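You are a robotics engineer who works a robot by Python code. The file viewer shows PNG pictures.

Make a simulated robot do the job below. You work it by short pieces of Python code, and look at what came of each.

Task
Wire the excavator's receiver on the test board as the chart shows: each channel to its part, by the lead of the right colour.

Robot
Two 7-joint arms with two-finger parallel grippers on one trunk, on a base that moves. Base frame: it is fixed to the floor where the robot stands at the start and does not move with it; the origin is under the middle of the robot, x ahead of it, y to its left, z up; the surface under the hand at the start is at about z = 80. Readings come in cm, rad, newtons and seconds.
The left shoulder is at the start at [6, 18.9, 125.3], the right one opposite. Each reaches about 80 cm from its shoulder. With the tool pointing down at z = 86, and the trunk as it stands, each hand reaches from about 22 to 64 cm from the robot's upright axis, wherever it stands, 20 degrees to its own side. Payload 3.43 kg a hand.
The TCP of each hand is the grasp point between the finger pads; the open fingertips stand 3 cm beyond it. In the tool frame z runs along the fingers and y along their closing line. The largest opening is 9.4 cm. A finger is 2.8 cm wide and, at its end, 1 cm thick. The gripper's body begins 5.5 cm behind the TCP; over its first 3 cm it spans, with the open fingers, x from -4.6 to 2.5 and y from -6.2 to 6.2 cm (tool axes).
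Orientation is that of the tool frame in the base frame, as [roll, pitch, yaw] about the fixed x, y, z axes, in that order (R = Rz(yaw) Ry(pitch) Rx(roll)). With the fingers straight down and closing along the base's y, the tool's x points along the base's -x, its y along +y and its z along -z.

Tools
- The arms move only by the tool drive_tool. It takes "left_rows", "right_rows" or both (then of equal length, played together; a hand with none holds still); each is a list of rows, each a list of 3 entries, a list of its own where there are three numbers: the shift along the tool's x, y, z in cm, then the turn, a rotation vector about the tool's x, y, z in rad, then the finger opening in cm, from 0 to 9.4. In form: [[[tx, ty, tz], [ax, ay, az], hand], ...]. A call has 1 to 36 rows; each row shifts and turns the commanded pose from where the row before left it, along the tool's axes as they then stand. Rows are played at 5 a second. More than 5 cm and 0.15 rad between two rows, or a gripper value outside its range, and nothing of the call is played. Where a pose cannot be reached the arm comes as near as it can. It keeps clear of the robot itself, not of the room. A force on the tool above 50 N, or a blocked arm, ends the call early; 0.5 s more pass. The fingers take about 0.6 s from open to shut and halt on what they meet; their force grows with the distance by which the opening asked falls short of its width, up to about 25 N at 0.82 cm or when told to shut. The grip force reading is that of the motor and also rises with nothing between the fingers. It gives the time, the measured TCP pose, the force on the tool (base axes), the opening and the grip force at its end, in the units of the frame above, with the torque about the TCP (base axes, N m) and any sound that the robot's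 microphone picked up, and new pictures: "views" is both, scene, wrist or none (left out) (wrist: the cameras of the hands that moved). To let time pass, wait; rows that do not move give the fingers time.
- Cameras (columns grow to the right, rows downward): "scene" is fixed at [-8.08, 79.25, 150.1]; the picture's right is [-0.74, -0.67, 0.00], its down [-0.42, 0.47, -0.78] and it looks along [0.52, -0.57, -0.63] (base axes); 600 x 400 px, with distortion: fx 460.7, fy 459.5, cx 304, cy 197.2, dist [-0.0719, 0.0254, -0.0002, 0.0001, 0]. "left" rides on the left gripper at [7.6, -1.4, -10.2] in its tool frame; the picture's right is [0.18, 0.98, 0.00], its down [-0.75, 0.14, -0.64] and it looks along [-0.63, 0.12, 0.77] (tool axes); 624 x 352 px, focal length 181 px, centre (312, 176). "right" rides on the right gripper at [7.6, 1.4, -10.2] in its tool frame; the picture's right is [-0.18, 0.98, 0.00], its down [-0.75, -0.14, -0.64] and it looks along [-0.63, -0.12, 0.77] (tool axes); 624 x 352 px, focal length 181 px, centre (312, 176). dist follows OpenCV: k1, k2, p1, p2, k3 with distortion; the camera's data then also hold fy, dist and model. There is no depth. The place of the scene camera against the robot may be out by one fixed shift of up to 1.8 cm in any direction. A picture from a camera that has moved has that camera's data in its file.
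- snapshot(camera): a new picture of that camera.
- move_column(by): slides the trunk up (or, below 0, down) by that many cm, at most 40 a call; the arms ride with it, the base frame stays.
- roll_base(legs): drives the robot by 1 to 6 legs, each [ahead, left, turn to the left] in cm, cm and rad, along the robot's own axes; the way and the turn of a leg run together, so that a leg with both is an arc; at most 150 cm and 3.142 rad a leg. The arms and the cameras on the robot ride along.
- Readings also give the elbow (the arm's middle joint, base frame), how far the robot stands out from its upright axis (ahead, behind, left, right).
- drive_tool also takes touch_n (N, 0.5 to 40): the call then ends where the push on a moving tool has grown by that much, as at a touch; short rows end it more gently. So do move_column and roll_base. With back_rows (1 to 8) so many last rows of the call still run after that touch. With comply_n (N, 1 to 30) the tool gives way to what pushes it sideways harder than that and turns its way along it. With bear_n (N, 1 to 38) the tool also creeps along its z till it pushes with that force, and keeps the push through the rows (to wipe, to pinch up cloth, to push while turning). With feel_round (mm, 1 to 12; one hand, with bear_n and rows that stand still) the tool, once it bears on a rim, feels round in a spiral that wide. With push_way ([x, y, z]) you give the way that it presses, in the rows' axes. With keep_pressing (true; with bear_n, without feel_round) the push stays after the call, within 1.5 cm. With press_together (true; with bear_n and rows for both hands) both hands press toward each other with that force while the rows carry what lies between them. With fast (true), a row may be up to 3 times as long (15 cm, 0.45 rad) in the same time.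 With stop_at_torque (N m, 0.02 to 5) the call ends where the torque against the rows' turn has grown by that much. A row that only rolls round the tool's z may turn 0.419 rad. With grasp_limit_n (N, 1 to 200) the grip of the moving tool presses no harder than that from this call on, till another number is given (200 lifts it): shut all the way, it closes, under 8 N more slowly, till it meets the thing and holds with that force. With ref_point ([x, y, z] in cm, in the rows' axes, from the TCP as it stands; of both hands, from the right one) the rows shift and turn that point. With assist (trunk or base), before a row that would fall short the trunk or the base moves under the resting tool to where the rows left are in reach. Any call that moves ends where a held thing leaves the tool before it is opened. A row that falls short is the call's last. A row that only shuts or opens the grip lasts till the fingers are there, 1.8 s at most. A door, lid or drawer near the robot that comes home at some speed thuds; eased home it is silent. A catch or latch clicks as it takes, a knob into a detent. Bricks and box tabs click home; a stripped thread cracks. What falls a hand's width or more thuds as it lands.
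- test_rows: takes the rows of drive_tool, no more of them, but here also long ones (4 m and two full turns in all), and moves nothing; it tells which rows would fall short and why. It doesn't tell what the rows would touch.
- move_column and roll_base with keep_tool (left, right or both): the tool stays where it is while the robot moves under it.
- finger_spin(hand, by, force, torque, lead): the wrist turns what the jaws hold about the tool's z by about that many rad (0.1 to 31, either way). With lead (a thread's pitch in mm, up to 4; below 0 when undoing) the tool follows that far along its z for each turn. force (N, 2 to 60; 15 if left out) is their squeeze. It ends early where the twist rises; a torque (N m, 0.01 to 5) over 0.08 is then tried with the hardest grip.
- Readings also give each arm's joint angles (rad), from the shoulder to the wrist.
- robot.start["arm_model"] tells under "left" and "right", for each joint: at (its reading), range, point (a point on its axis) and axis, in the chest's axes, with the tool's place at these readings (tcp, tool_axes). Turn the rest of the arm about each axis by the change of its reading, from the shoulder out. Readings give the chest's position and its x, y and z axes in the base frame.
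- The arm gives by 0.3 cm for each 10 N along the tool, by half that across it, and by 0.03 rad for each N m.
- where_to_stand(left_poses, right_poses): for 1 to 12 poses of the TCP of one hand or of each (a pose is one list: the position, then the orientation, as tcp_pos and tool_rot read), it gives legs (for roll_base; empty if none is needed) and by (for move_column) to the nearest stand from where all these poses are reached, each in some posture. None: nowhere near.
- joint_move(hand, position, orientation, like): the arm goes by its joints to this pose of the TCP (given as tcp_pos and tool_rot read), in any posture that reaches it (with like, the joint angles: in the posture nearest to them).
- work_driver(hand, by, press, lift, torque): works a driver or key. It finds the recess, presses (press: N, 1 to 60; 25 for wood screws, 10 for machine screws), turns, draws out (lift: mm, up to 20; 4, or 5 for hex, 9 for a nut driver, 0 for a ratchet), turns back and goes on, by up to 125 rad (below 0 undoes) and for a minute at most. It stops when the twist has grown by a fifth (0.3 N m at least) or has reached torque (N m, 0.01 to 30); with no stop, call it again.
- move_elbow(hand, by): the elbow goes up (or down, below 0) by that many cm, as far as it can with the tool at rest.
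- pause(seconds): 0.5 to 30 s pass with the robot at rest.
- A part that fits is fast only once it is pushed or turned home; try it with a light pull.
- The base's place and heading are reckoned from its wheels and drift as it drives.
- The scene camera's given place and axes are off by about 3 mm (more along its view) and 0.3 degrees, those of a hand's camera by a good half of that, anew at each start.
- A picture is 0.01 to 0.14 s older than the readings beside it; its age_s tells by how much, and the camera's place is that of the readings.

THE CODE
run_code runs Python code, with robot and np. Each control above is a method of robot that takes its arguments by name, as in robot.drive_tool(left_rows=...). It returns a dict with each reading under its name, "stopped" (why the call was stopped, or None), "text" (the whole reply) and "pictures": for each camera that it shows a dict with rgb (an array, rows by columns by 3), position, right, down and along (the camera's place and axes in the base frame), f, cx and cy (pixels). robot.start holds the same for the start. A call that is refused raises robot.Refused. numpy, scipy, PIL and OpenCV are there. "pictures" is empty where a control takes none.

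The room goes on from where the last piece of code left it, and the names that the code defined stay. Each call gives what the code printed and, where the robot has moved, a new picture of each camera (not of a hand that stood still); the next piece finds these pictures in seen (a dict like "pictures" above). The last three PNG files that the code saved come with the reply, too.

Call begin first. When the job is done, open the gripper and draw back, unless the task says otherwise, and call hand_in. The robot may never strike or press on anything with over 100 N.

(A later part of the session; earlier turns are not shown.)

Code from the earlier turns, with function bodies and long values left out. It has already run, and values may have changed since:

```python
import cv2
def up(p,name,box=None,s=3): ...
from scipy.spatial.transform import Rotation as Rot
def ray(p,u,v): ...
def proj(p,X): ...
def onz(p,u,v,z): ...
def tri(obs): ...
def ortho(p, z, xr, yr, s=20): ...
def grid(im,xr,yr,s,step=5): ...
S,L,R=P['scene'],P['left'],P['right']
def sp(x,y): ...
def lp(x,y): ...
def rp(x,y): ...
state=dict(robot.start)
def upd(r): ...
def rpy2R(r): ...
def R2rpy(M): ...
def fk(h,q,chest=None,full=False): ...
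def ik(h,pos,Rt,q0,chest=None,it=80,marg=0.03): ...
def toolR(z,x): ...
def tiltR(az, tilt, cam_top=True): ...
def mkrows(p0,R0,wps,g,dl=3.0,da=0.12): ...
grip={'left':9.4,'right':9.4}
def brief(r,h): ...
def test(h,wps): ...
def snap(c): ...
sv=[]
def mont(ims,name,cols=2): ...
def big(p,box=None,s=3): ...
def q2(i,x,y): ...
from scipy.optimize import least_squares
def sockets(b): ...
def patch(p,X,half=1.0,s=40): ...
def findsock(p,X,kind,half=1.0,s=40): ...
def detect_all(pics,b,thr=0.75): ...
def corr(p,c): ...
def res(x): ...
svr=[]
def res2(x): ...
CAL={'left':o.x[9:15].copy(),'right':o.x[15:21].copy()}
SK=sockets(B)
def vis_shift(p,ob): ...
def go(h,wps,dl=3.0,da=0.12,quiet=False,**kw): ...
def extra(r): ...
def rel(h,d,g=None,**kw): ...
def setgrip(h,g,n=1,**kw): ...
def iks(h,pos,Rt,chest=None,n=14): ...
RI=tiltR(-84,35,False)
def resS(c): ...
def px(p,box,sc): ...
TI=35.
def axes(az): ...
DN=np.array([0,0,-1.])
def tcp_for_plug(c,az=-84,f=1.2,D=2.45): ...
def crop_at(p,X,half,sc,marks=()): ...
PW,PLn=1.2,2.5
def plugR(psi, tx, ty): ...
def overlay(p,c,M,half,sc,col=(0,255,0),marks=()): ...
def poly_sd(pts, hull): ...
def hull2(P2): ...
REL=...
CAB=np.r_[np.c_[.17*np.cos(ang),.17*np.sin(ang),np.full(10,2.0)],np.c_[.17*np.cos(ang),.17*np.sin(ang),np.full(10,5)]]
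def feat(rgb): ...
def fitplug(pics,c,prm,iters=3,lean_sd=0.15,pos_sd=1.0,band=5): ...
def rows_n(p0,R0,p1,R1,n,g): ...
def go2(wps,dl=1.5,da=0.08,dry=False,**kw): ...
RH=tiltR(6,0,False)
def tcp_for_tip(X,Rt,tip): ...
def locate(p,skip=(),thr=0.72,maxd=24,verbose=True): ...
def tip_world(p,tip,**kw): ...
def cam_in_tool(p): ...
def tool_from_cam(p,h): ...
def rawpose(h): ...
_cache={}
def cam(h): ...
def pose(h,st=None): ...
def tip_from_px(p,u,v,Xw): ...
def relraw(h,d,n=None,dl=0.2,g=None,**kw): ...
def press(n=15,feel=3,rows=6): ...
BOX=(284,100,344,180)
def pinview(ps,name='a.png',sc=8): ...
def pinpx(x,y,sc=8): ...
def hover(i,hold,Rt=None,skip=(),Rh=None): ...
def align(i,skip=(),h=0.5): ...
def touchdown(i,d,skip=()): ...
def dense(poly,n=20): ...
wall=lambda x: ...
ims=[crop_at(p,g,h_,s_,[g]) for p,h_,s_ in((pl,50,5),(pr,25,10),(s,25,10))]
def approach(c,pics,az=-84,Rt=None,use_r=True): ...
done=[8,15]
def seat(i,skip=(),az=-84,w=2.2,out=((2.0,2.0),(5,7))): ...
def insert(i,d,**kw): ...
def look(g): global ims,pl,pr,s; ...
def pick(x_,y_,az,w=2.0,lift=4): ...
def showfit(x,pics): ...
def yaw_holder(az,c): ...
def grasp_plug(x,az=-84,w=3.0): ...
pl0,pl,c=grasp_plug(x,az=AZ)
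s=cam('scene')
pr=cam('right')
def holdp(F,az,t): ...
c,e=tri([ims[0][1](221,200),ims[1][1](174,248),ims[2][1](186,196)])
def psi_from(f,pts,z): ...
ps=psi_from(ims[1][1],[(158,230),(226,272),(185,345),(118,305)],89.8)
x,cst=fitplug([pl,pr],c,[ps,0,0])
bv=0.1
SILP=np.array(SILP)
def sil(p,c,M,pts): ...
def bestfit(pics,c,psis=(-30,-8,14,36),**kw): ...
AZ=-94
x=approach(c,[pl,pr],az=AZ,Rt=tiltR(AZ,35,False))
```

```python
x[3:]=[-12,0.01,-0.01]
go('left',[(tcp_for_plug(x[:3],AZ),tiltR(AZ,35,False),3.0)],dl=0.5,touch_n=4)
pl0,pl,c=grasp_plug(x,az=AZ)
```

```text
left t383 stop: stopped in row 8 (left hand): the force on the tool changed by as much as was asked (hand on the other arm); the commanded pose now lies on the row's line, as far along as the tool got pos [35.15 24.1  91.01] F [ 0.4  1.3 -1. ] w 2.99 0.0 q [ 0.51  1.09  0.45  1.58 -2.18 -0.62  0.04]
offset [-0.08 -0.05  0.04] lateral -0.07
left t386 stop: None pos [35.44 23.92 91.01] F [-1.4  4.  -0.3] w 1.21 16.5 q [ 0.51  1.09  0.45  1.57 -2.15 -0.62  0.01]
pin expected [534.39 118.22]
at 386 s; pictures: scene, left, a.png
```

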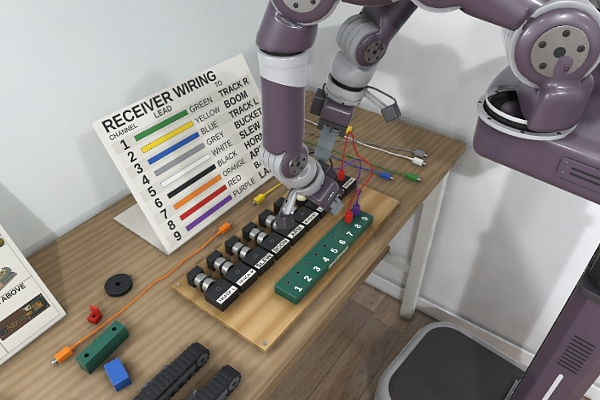

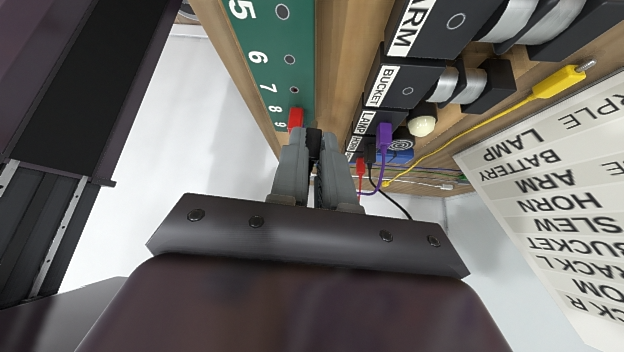

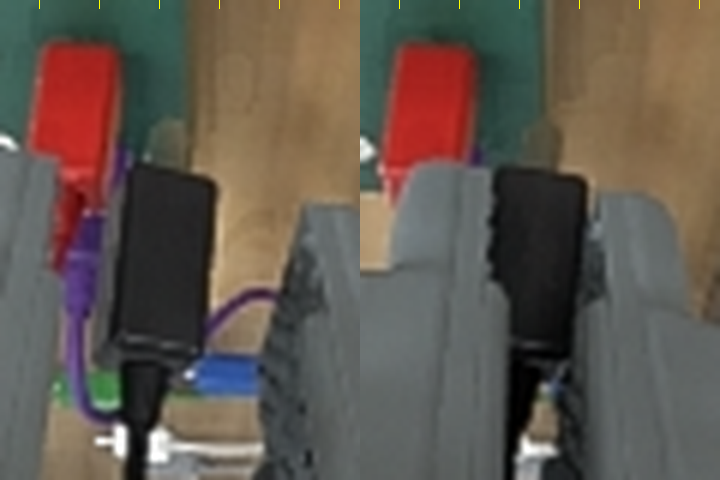

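```python
TIP=tip_from_px(pl0,*pinpx(543,118,6),c+DN*2.25); print(TIP)
relraw('right',[0,-4,-0.7],dl=1)
setgrip('left',0,3)
i=5
Rh=tiltR(30,15,False)
d=hover(i,holdp([36.5,19.5,95],30,15)[0],skip=done,Rh=Rh)
```

```text
[1.7  0.   4.52]
right t387 stop: None pos [ 36.64  19.99 103.16] F [ 1.  -0.3  1.1] w 0.22
left t388 stop: None pos [35.45 23.81 90.82] F [ 0.4 -0.1 -0.1] w 1.21 16.2 q [ 0.5   1.09  0.45  1.58 -2.15 -0.61  0.02]
4 every row is in reach
left t390 stop: None pos [33.01 26.27 89.25] F [-0.4  0.4  0.2] w 1.21 16.5 q [ 0.64  1.1   0.52  1.58 -2.04 -0.58 -0.07]
right t390 stop: None pos [35.75 19.25 97.89] F [ 0.5 -0.1  0. ] w 0.22 25.0 q [-0.95  0.8   0.64  1.22 -0.43  0.26  0.84]
 seen [(4, 0.88), (5, 0.72), (13, 0.83), (14, 0.8)] rms 0.08
 tip by readings [33.02 25.19 84.64] by picture [32.9  25.29 84.63]
left t390 stop: None pos [32.85 26.26 88.53] F [ 0.4 -0.1 -0.2] w 1.21
 seen [(3, 0.82), (4, 0.88), (5, 0.73), (12, 0.81), (13, 0.81)] rms 0.1
 tip by readings [32.94 25.07 83.85] by picture [32.92 25.22 83.8 ]
left to go [-0.01 -0.02 -0.63]
at 390 s; pictures: scene, right, left, a.png
```

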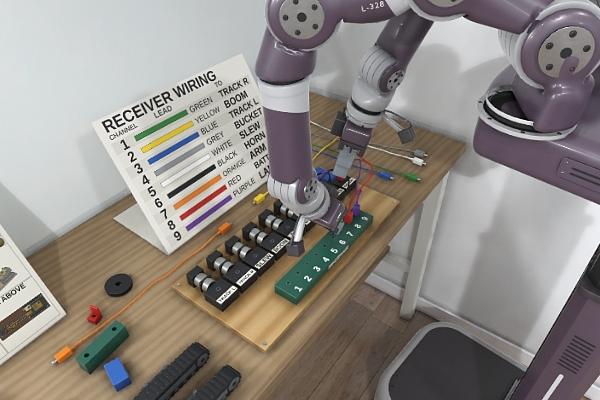

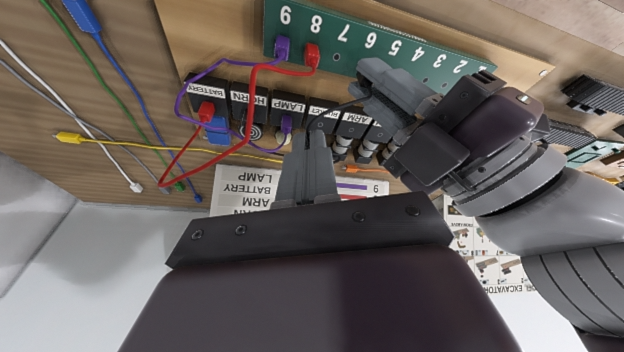

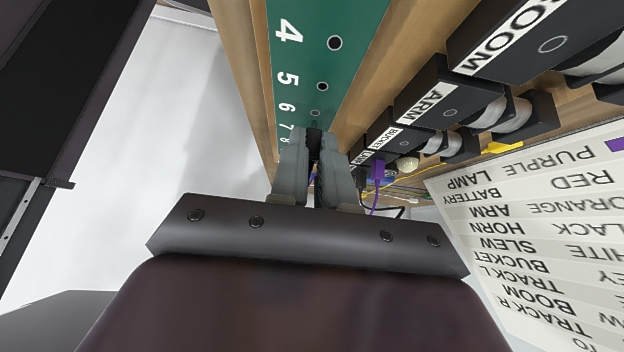

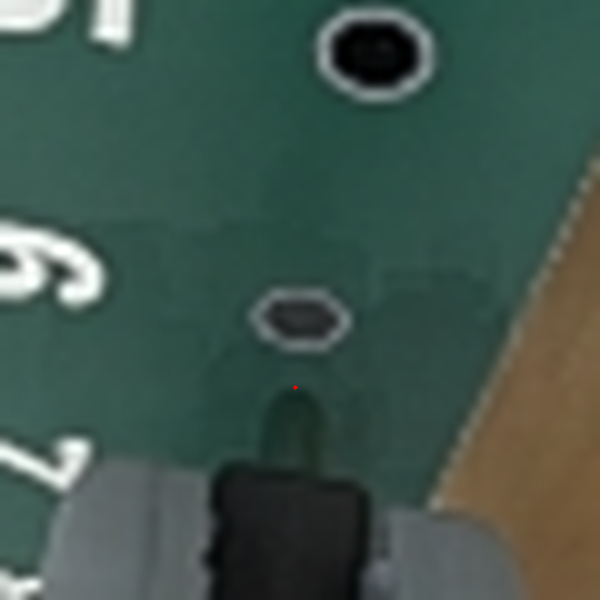

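```python
insert(5,d)
```

```text
left t391 stop: None pos [33.02 26.24 88.52] F [0.3 0.4 0.9] w 1.21
left t393 stop: stopped in row 9 (left hand): the force on the tool changed by as much pos [32.92 26.27 87.76] F [-1.1  0.6 -0.2] w 1.21
 seen [(3, 0.81), (4, 0.83), (12, 0.79), (13, 0.8)] rms 0.04
 tip by readings [33.01 25.08 83.08] by picture [32.87 25.18 83.12]
socket - tip [0.04 0.02 0.06]
t396 stop: stopped in row 6 (left hand): it sank and bears again, or is held from two sides; the commanded pose is now the measured one pos [32.8  26.41 86.93] F [-1.3 -0.6 -0.3] w 1.21
   >> ['the left tool went since the first touch: [-0.04, 0.08, -0.67]', 'heard: snap']
 seen [(3, 0.82), (4, 0.84), (13, 0.77)] rms 0.04
 tip by readings [32.92 25.13 82.27] by picture [32.87 25.17 82.19]
socket - tip [0.04 0.02 0.99]
left t398 stop: stopped in row 6 (left hand): the force on the tool changed by as much pos [32.85 26.33 87.09] F [-1.1 -1.1  1.5] w 1.21
t399 stop: None pos [32.87 26.41 87.04] F [-2.  -1.6  8.3] w 1.21
left t401 stop: None pos [32.83 26.27 86.85] F [ 0.4 -0.1 -0.5] w 2.19 0.0 q [ 0.65  1.2   0.5   1.49 -2.06 -0.61 -0.07]
at 406 s; pictures: scene, left, a.png
```

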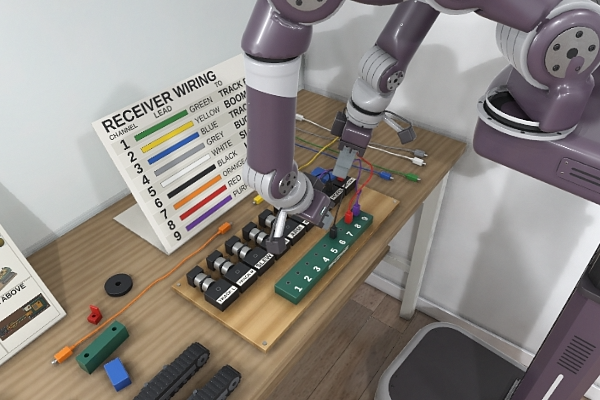

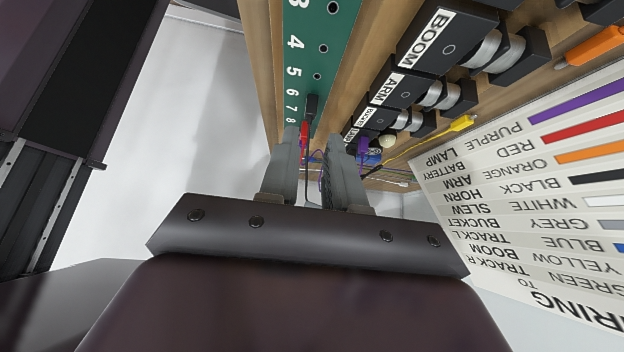

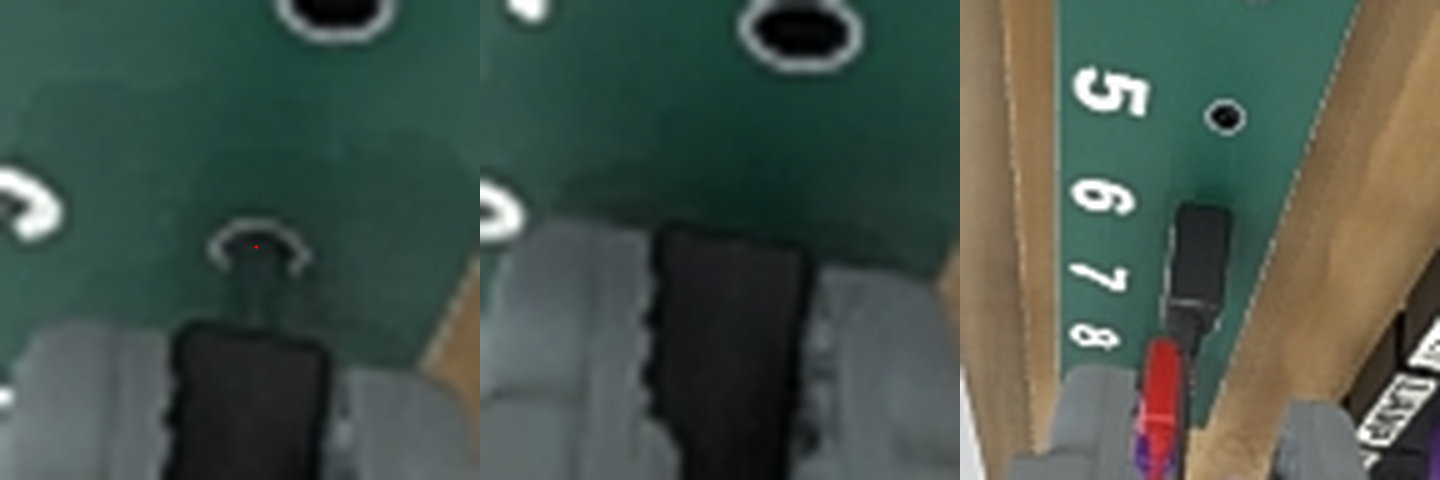

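```python
go('left',[([34,38,101],RI,4)],quiet=True)
go('right',[holdp([39.5,20,93],40,10)],dl=1,touch_n=4,quiet=True)
setgrip('right',2.5,3)
go('right',[([39,19.5,104],tiltR(40,10,False)),([40,18,108],RH,9)],dl=2,quiet=True)
pr=cam('right')
q5=corr(sv[5],CAL['left']); q4=corr(sv[4],CAL['left']); q6=corr(svr[2],CAL['right'])
print(onz(q5,492,202,0),onz(q4,570,192,0),onz(q6,498,192,0),onz(q4,546,258,0))
mont([big(pr,(150,0,500,200),2.4),big(q6,(380,100,624,352),1.9)],'a.png',2)
```

```text
right t410 stop: None pos [38.96 19.82 95.97] F [ 0.1 -0.6  0.2] w 2.5 0.0 q [-0.88  1.02  0.43  1.13 -0.08  0.39  0.25]
[-114.84   46.53    0.  ] [-131.64  199.78    0.  ] [-132.33  198.15   -0.  ] [-165.78  333.01    0.  ]
at 413 s; pictures: scene, right, left, a.png
```

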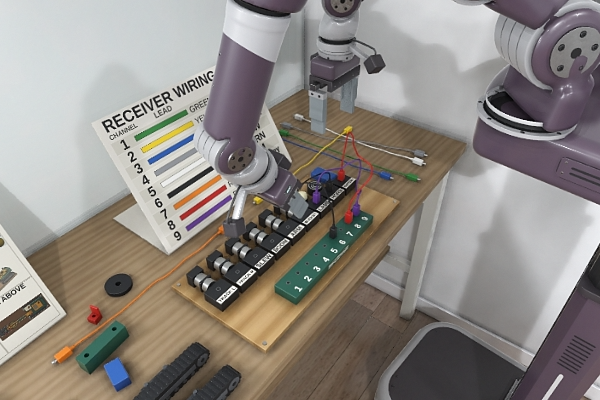

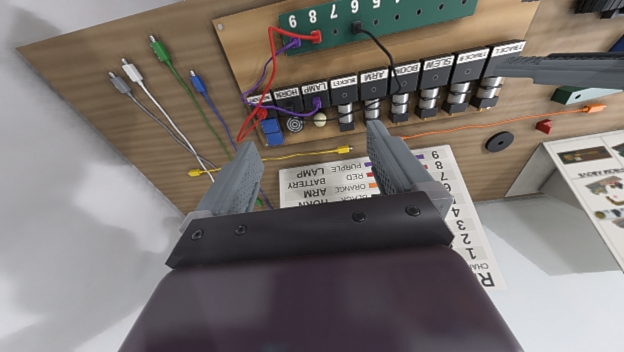

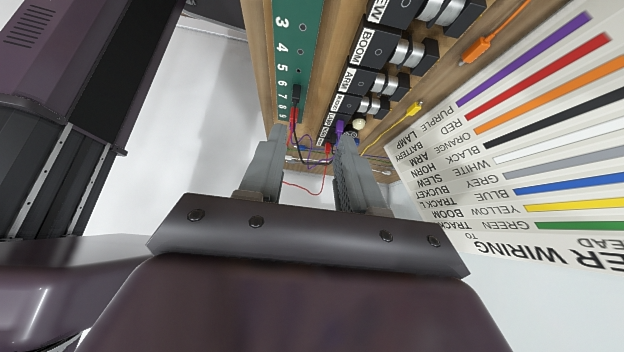

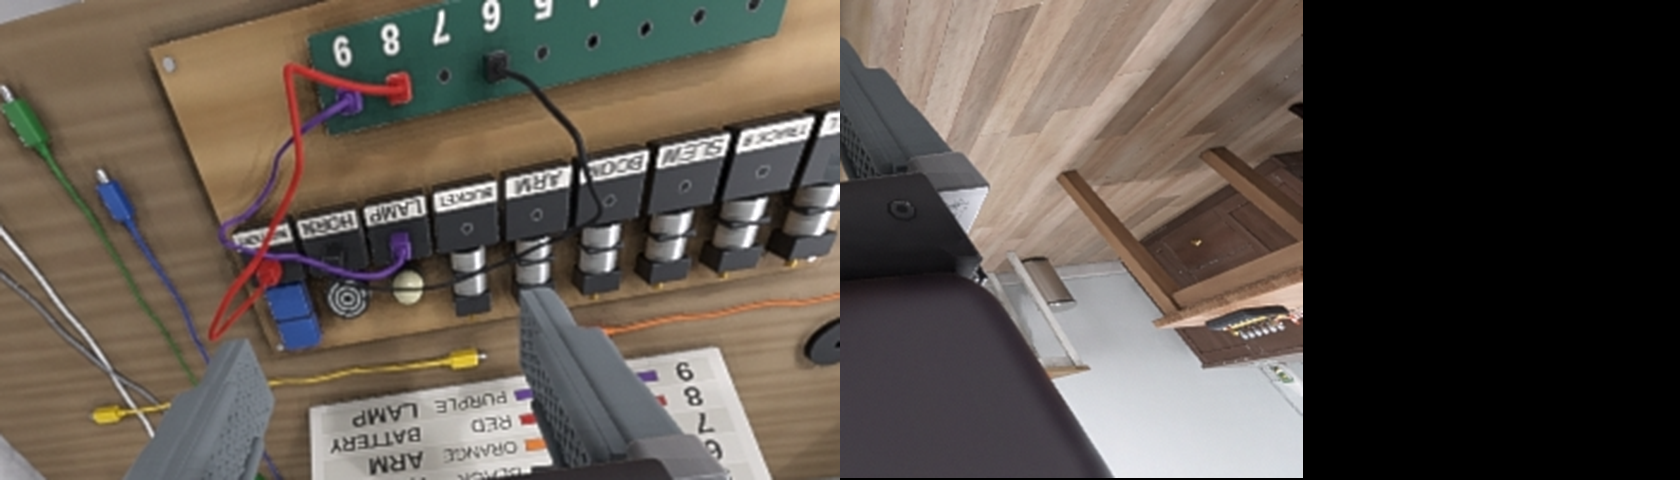

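```python
pl=cam('left'); s=cam('scene')
mont([big(pl,(260,70,380,200),4.6),big(s,(270,140,400,260),5)],'a.png',2)
```

```text
at 413 s; pictures: a.png
```

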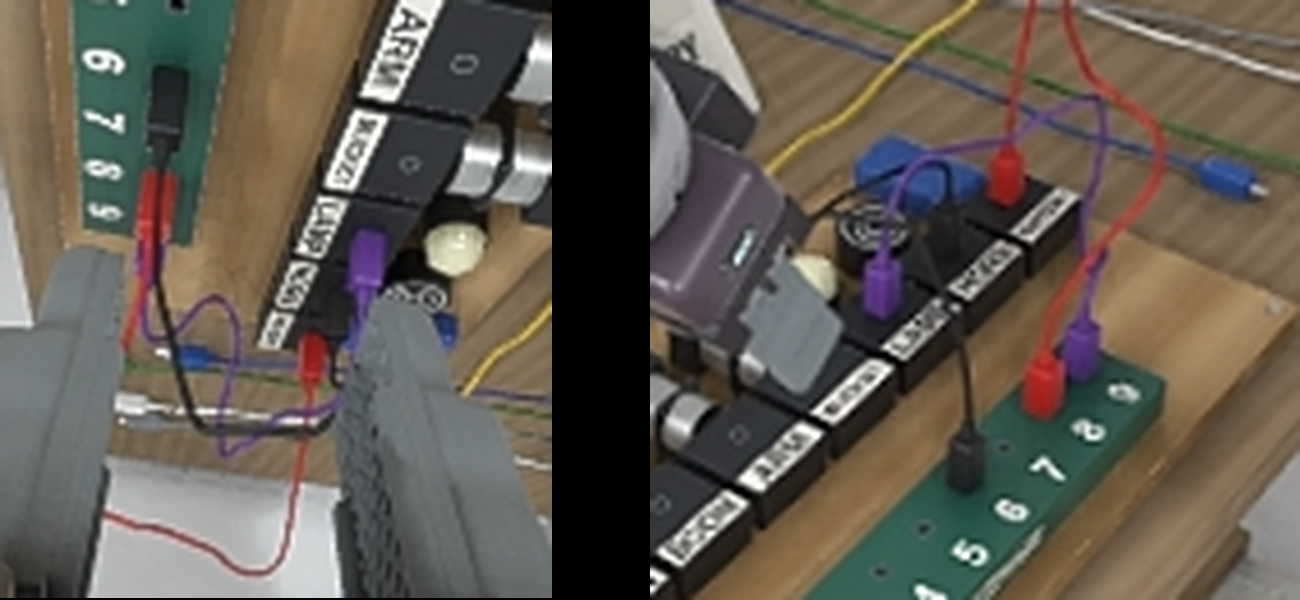

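```python
go('left',[([34,38,106],RI,4)],quiet=True)
r=upd(robot.roll_base(legs=[[-1.5,50,0]])); print(r['stopped'],r['robot x, y, heading'],r['stands out']); extra(r)
WT=np.zeros(3)   # reading frame -> world: dx,dy,dtheta
def toworld(p,wt=None):
    wt=WT if wt is None else wt
    M=Rot.from_rotvec([0,0,wt[2]]).as_matrix(); q=dict(p); c0=np.array([37,28,0.])
    q['position']=M@(np.array(p['position'])-c0)+c0+[wt[0],wt[1],0]
    for a in('right','down','along'): q[a]=M@p[a]
    return q
SC=corr(S,CAL['scene'])
def cam(h):
    p=robot.snapshot(camera=h)['pictures'][h]
    if h=='scene': q=dict(SC); q['rgb']=p['rgb']; return q
    p=toworld(corr(p,CAL[h])); p['tcp']=tool_from_cam(p,h); _cache[h]=(state['t'],p['tcp']); return p
go('right',[([37,44,100],RH,9)],quiet=True)
pr=cam('right')
def marks(p,Xs,box,sc):
    im=big(p,box,sc)
    for X in Xs:
        a,b=(proj(p,X)-box[:2]+.5)*sc-.5; cv2.circle(im,(int(a),int(b)),2,(255,0,255),-1)
    return im
mont([marks(pr,SK,(100,0,524,200),3)],'a.png',1)
```

```text
None [-1.37, 50.53, -0.013] [45.3, 23.0, 55.5, 27.8]
at 420 s; pictures: scene, right, left, a.png
```

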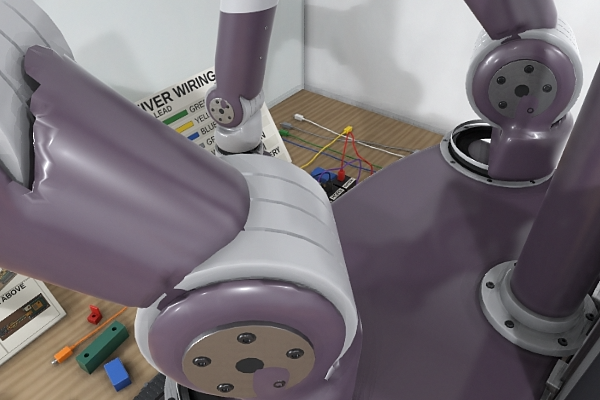

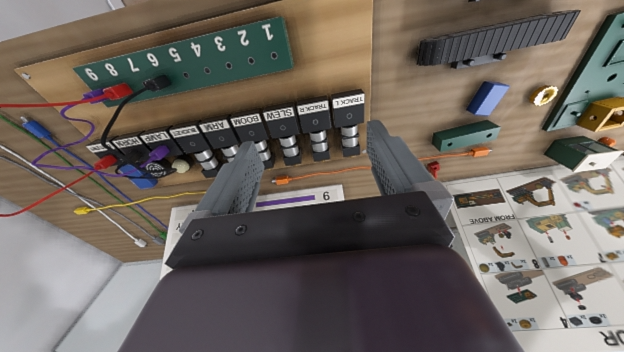

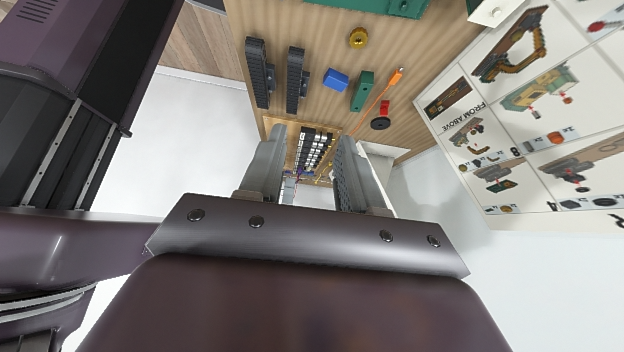

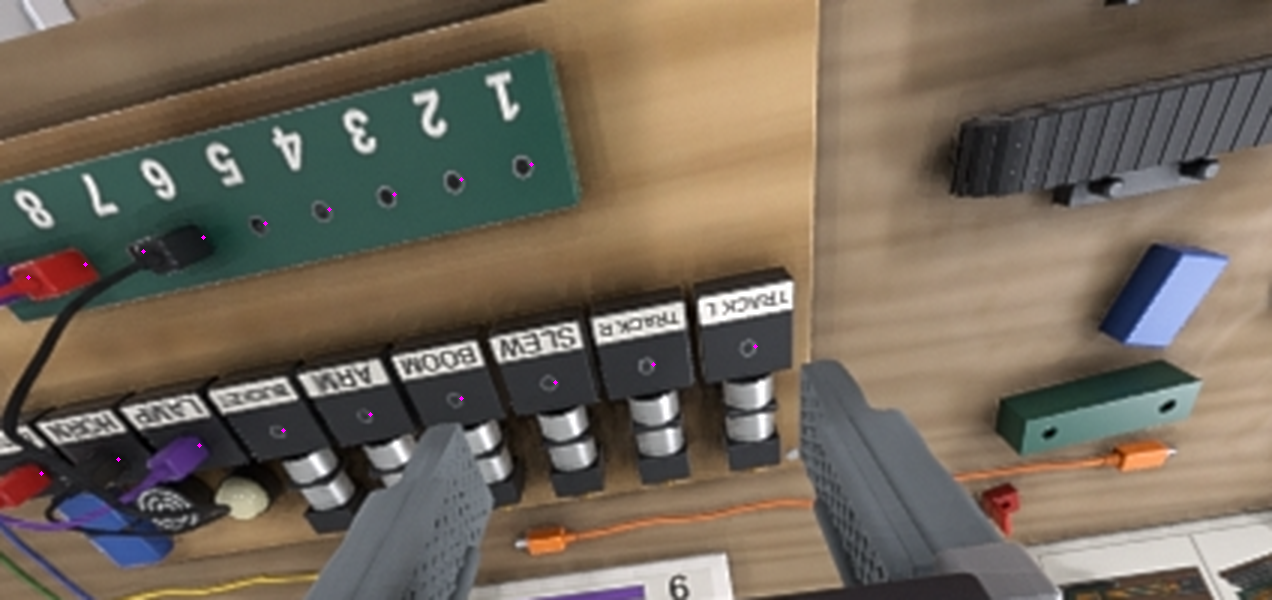

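```python
def reloc(ps,skip):
    global WT
    ob=[]
    for k,p in enumerate(ps):
        for i,X in enumerate(SK):
            if i in skip or (X-p['position'])@p['along']<4 or np.linalg.norm(X-p['position'])>36: continue
            f=findsock(p,X,'C' if i<9 else 'P',half=1.5)
            if f and f[1]>0.75: ob.append((k,i,f[0]))
    def f(x):
        qs=[toworld(p,x) for p in ps]; return np.r_[np.concatenate([proj(qs[k],SK[i])-uv for k,i,uv in ob]),x[2]/0.005*0.5]
    o_=least_squares(f,np.zeros(3),loss='soft_l1',f_scale=0.7); WT=WT+o_.x; _cache.clear()
    print(len(ob),'rms',np.round(np.std(o_.fun),2),'WT',np.round(WT[:2],2),round(np.degrees(WT[2]),2))
reloc([pr],done)
Rg=tiltR(-84,0,False)
test('right',[([50,52,96],Rg),([53,51,83],Rg)])
go('right',[([50,54,97],Rg,9)],quiet=True)
pr=cam('right')
xr=(42,62);yr=(34,80)
mont([grid(ortho(p,80.2,xr,yr,24),xr,yr,24,2) for p in (pr,cam('left'))],'a.png',1)
```

```text
8 rms 0.11 WT [-0.03  0.38] 0.02
every row is in reach
at 423 s; pictures: scene, right, a.png
```

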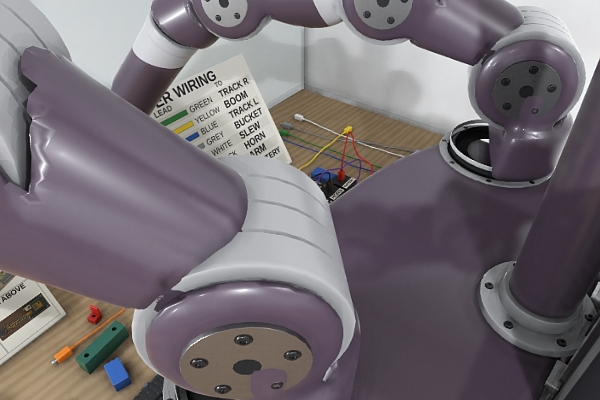

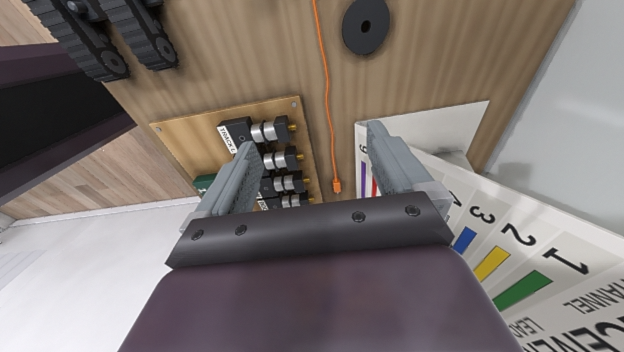

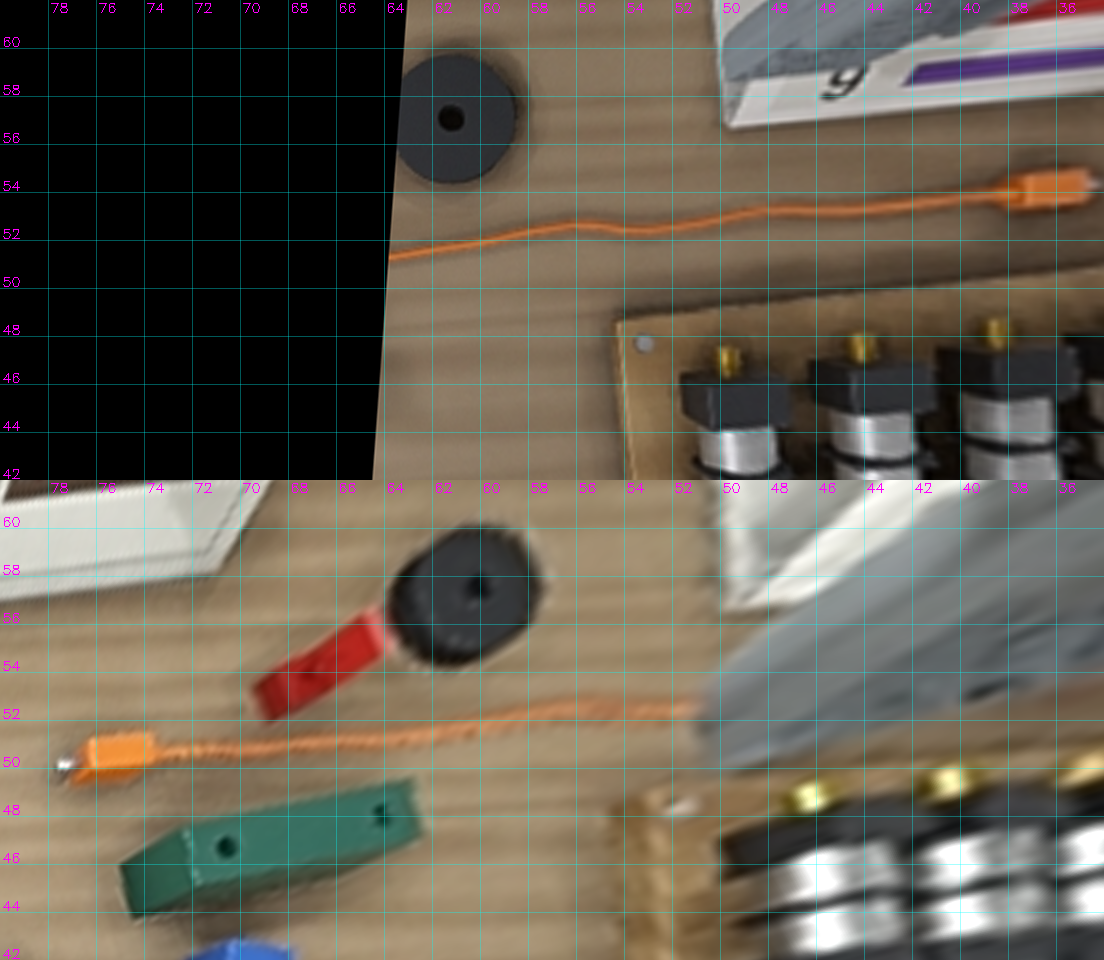

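```python
if pick(52.6,51.5,-84,lift=2.5):
    w=[holdp([52,55.5,90],-84,-8),holdp([51.2,61,97],-84,-16),holdp([50.4,68,101],-84,-25),holdp([50,70,107.5],-84,-25),holdp([47,62,111],-84,-15)]
    test('right',w)
```

```text
right t428 stop: None pos [52.5  51.38 84.12] F [-0.3  0.  -1.1] w 1.97
right t430 stop: stopped in row 7 (right hand): the force on the tool changed by as muc pos [52.44 51.5  83.02] F [-0.3  1.2 -0.7] w 1.99
right t430 stop: None pos [52.44 51.5  83.02] F [-1.  -0.7  0.5] w 1.99
right t430 stop: None pos [52.49 51.16 82.92] F [0.  0.  0.7] w 0.22 24.5 q [-0.4   1.71  0.12  0.53  0.    0.77  1.85]
right t432 stop: None pos [52.34 51.46 85.7 ] F [ 0.2  0.3 -0.5] w 0.22
every row is in reach
at 432 s; pictures: scene, right, a.png
```

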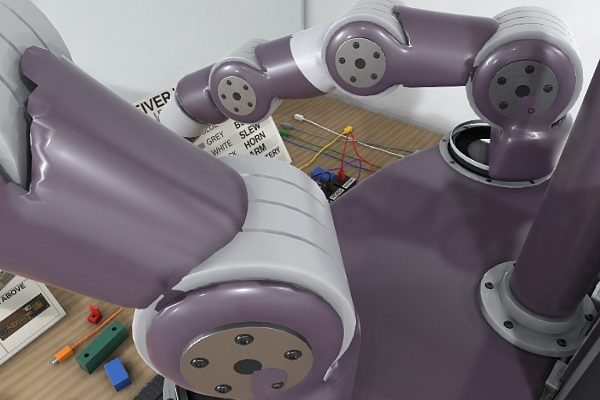

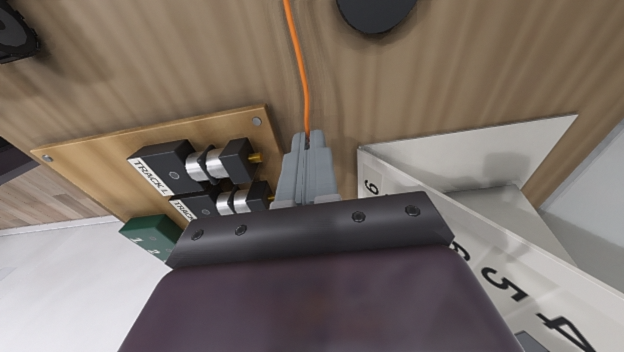

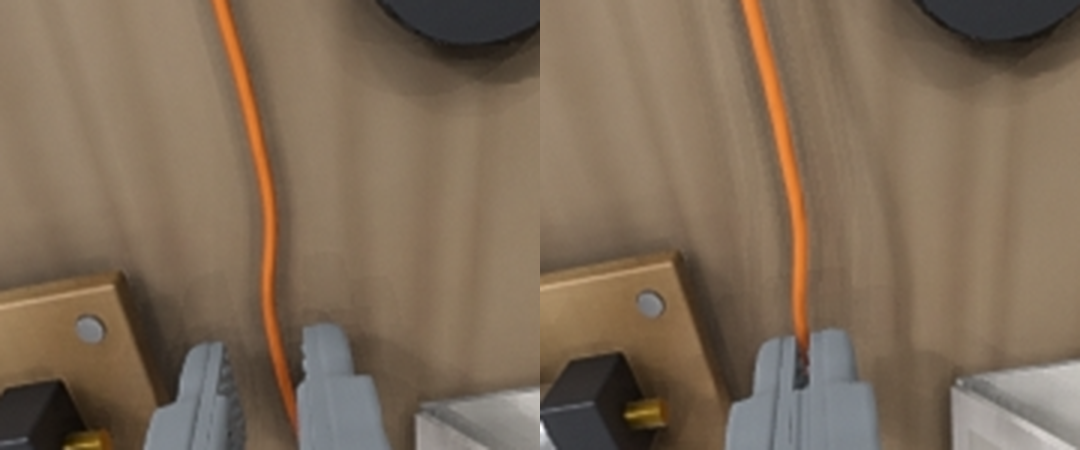

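```python
go('right',w[:4],dl=0.8,da=0.04,touch_n=5)
upd(robot.pause(seconds=1))
pl=cam('left'); s=cam('scene')
mont([big(pl,(240,30,440,200),3),big(s,(30,240,200,400),3.2),big(S,(30,240,200,400),3.2)],'a.png',3)
```

```text
right t445 stop: None pos [ 50.39  68.23 110.01] F [-0.5  0.2 -0.4] w 0.22 25.4 q [-0.55  1.01  0.23  0.91  0.54  0.86  1.68]
at 447 s; pictures: scene, right, a.png
```

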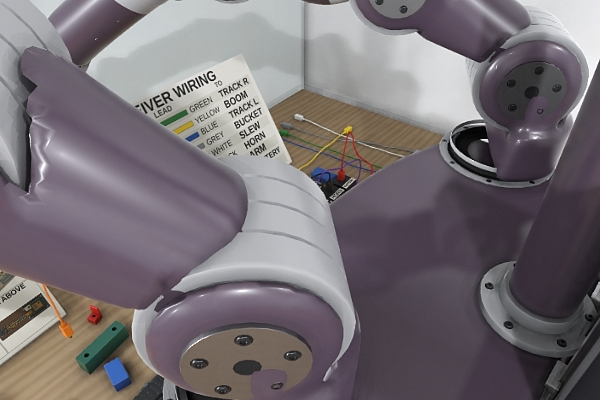

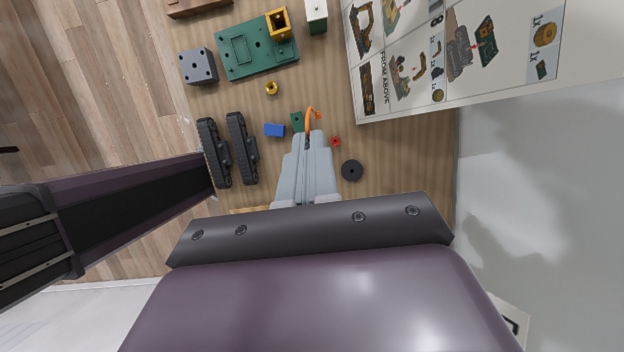

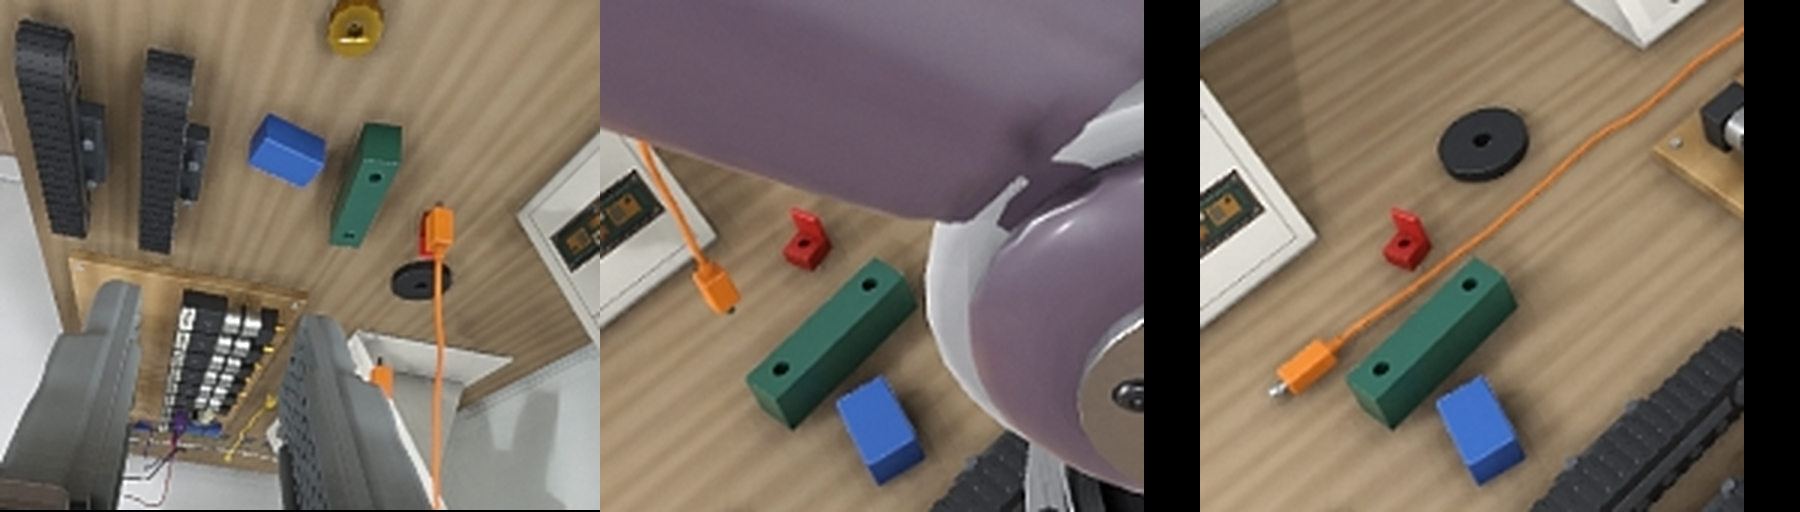

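```python
go('right',[holdp([44,69,114],-84,-12),([39,69,119],tiltR(-40,0,False)),([39,69,119],RH)],dl=1,da=0.06)
r=upd(robot.roll_base(legs=[[-0.5,-34,0.012]])); print(r['stopped'],r['robot x, y, heading']); extra(r)
go('left',[([35,52,96],RI)],quiet=True)
pl=cam('left'); reloc([pl],done)
for az in (6,-6):
    Rt=tiltR(az,35,False); pos=tcp_for_tip(SK[6]+[0,0,-1],Rt,TIP)
    print(az,[np.round(q_,2) for q_ in iks('left',pos,Rt,n=8)])
    test('left',[([33,36,95],RI),([31,28,95],tiltR(-40,35,False)),(pos+[-2,0,5],Rt),(pos,Rt)])
```

```text
right t451 stop: None pos [ 42.33  68.26 117.71] F [-0.1  0.6  0.2] w 0.22 25.1 q [-0.74  0.74  0.23  1.14  0.15  0.96  1.73]
  ERR [-3.27  0.44  1.2 ] 1.194 ["right joints allow a turn about the tool's z of: [1.222, -4.712]"]
None [-2.0, 15.63, 0.002]
4 rms 0.33 WT [-0.07  0.32] 0.26
6 [array([-0.71,  0.69,  1.55,  1.  ,  0.73, -0.68,  0.11]), array([-0.71,  0.76,  1.42,  1.12, -2.46,  0.73, -2.97])]
every row is in reach
-6 [array([-0.61,  0.77,  1.4 ,  1.2 ,  0.39, -0.82,  0.15])]
every row is in reach
at 457 s; pictures: scene, right, left
```

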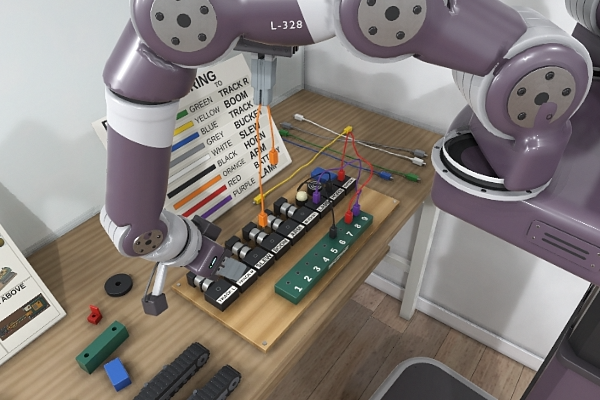

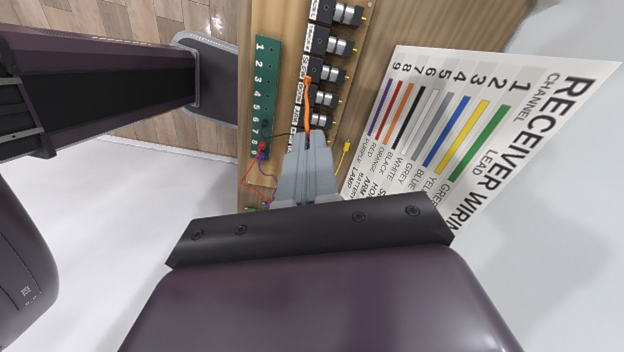

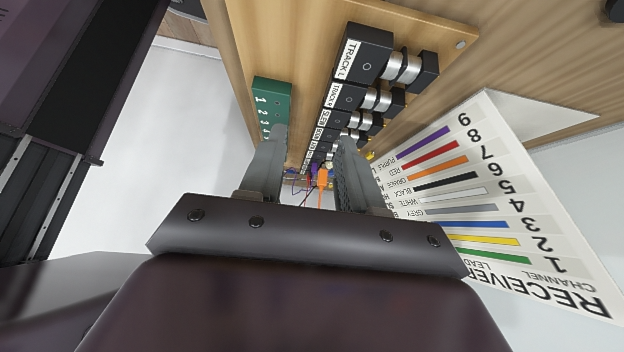

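```python
def go(h,wps,dl=3.0,da=0.12,quiet=False,**kw):
    p0,R0=pose(h)
    rows=mkrows(p0,R0,wps,grip[h],dl,da)
    while rows:
        ch,rows=rows[:36],rows[36:]
        r=upd(robot.drive_tool(**{h+'_rows':ch},**kw)); grip[h]=ch[-1][2]; extra(r)
        if r['stopped'] or 'out of reach' in r['text']: break
    err=np.array(wps[-1][0])-pose(h)[0]; ea=np.linalg.norm(Rot.from_matrix(pose(h)[1].T@wps[-1][1]).as_rotvec())
    if not quiet or r['stopped']: brief(r,h)
    if np.linalg.norm(err)>0.7 or ea>0.04: print('  ERR',err,round(ea,3))
    return r
r=upd(robot.move_column(by=3)); extra(r)
go('right',[([38,33,116],RH)],dl=1,da=0.06)
g=pose('right')[0]+[-3.3,-0.3,-25.7]
go('left',[(tcp_for_plug(g)-axes(-84)*10+[0,0,3],RI)],quiet=True)
upd(robot.pause(seconds=3)); reloc([cam('left'),cam('right')],done); look(g)
```

```text
right t463 stop: None pos [ 37.91  32.61 115.97] F [ 0.1  0.5 -0.9] w 0.22 26.0 q [-0.81  0.72  0.32  1.23  0.    0.87  0.72]
7 rms 0.12 WT [0.12 0.32] 0.32
at 468 s; pictures: scene, right, left, a.png
```

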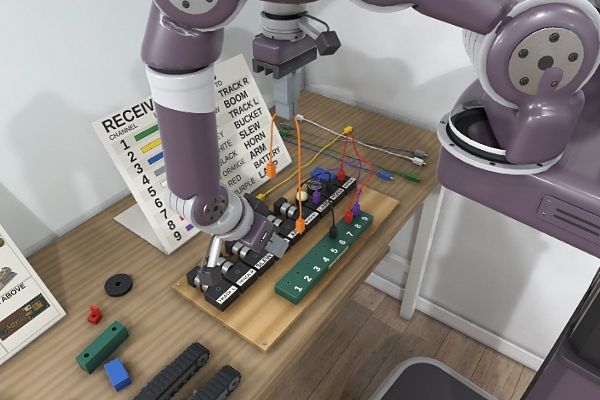

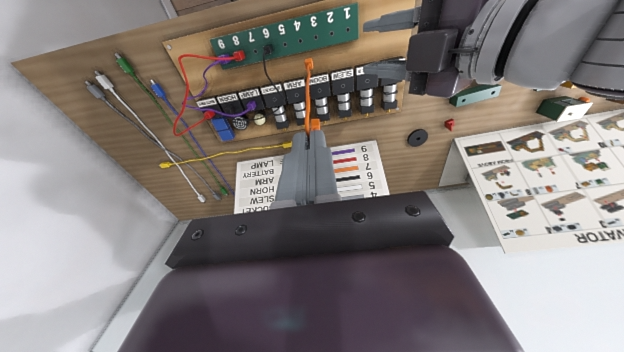

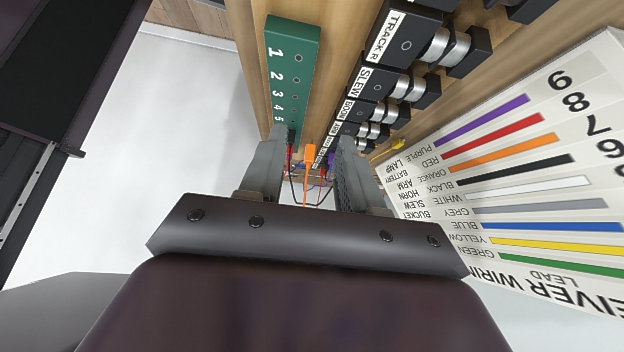

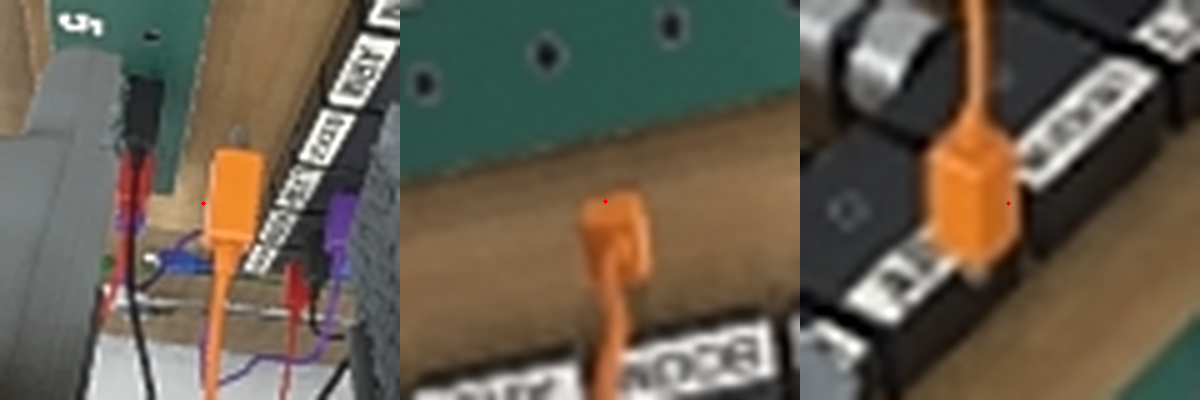

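```python
def grasp_plug(x,az=-84,w=3.0):
    Rt=tiltR(az,TI,False); c=x[:3].copy()
    tgt=tcp_for_plug(c,az)
    r=go('left',[(tgt,Rt,w)],dl=0.5,quiet=True,touch_n=4)
    if r['stopped']: raise RuntimeError('touched on approach')
    for k in range(2):
        p0=cam('left'); pL,RL=p0['tcp']
        x1,cst=fitplug([p0],c,x[3:],iters=2,pos_sd=0.1,band=3)
        o_,d_=ray(p0,*proj(p0,x1[:3])); c1=o_+d_*((c-o_)@d_)
        d=tcp_for_plug(c1,az)-pL; print('offset',d,'lateral',round(float(d@RL[:,1]),2))
        if k==0 and (abs(d@RL[:,1])>0.15 or np.linalg.norm(d)>0.3): relraw('left',d,n=1)
        else: break
    setgrip('left',1.8); setgrip('left',0,2)
    p1=cam('left'); print('pin expected',(proj(p0,c1+DN*2.25)-BOX[:2]+.5)*6-.5+[360,0])
    pinview([p0,p1],'b.png',sc=6)
    return p0,p1,c1
c,e=tri([ims[0][1](233,197),ims[1][1](215,235),ims[2][1](173,200)]); print(c,e)
x=approach(c,[pl,pr,s])
if abs((x[3]-6+45)%90-45)<15: pl0,pl,c=grasp_plug(x)
```

```text
[35.09 32.69 90.08] [array([-0.4, -0.1]), array([0.1, 0.5]), array([0.1, 0. ])]
  fit [35.14 32.71 90.17  4.87] [0.78 0.44] [(5, 6.9), (5, 7.0), (16, 7.2), (16, 7.2)]
left t470 stop: None pos [34.71 37.25 92.5 ] F [0.1 0.  0.4] w 4.0 0.1 q [ 0.45  1.13  0.52  1.51 -1.9  -0.6  -0.03]
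  fit [35.22 32.68 90.18  5.55] [ 0.77 -0.07] [(6, 14.3), (6, 14.5), (14, 15.6), (14, 16.0)]
offset [ 0.03 -0.04 -0.14] lateral 0.02
left t472 stop: None pos [35.11 33.73 92.65] F [ 0.3  0.1 -0.3] w 1.82 0.0 q [ 0.34  1.09  0.58  1.52 -1.73 -0.6  -0.1 ]
left t473 stop: None pos [35.09 33.73 92.65] F [-0.8 -0.3  0.7] w 1.19 25.3 q [ 0.34  1.09  0.58  1.52 -1.73 -0.6  -0.1 ]
pin expected [544.23 110.39]
at 473 s; pictures: scene, left, a.png, b.png
```

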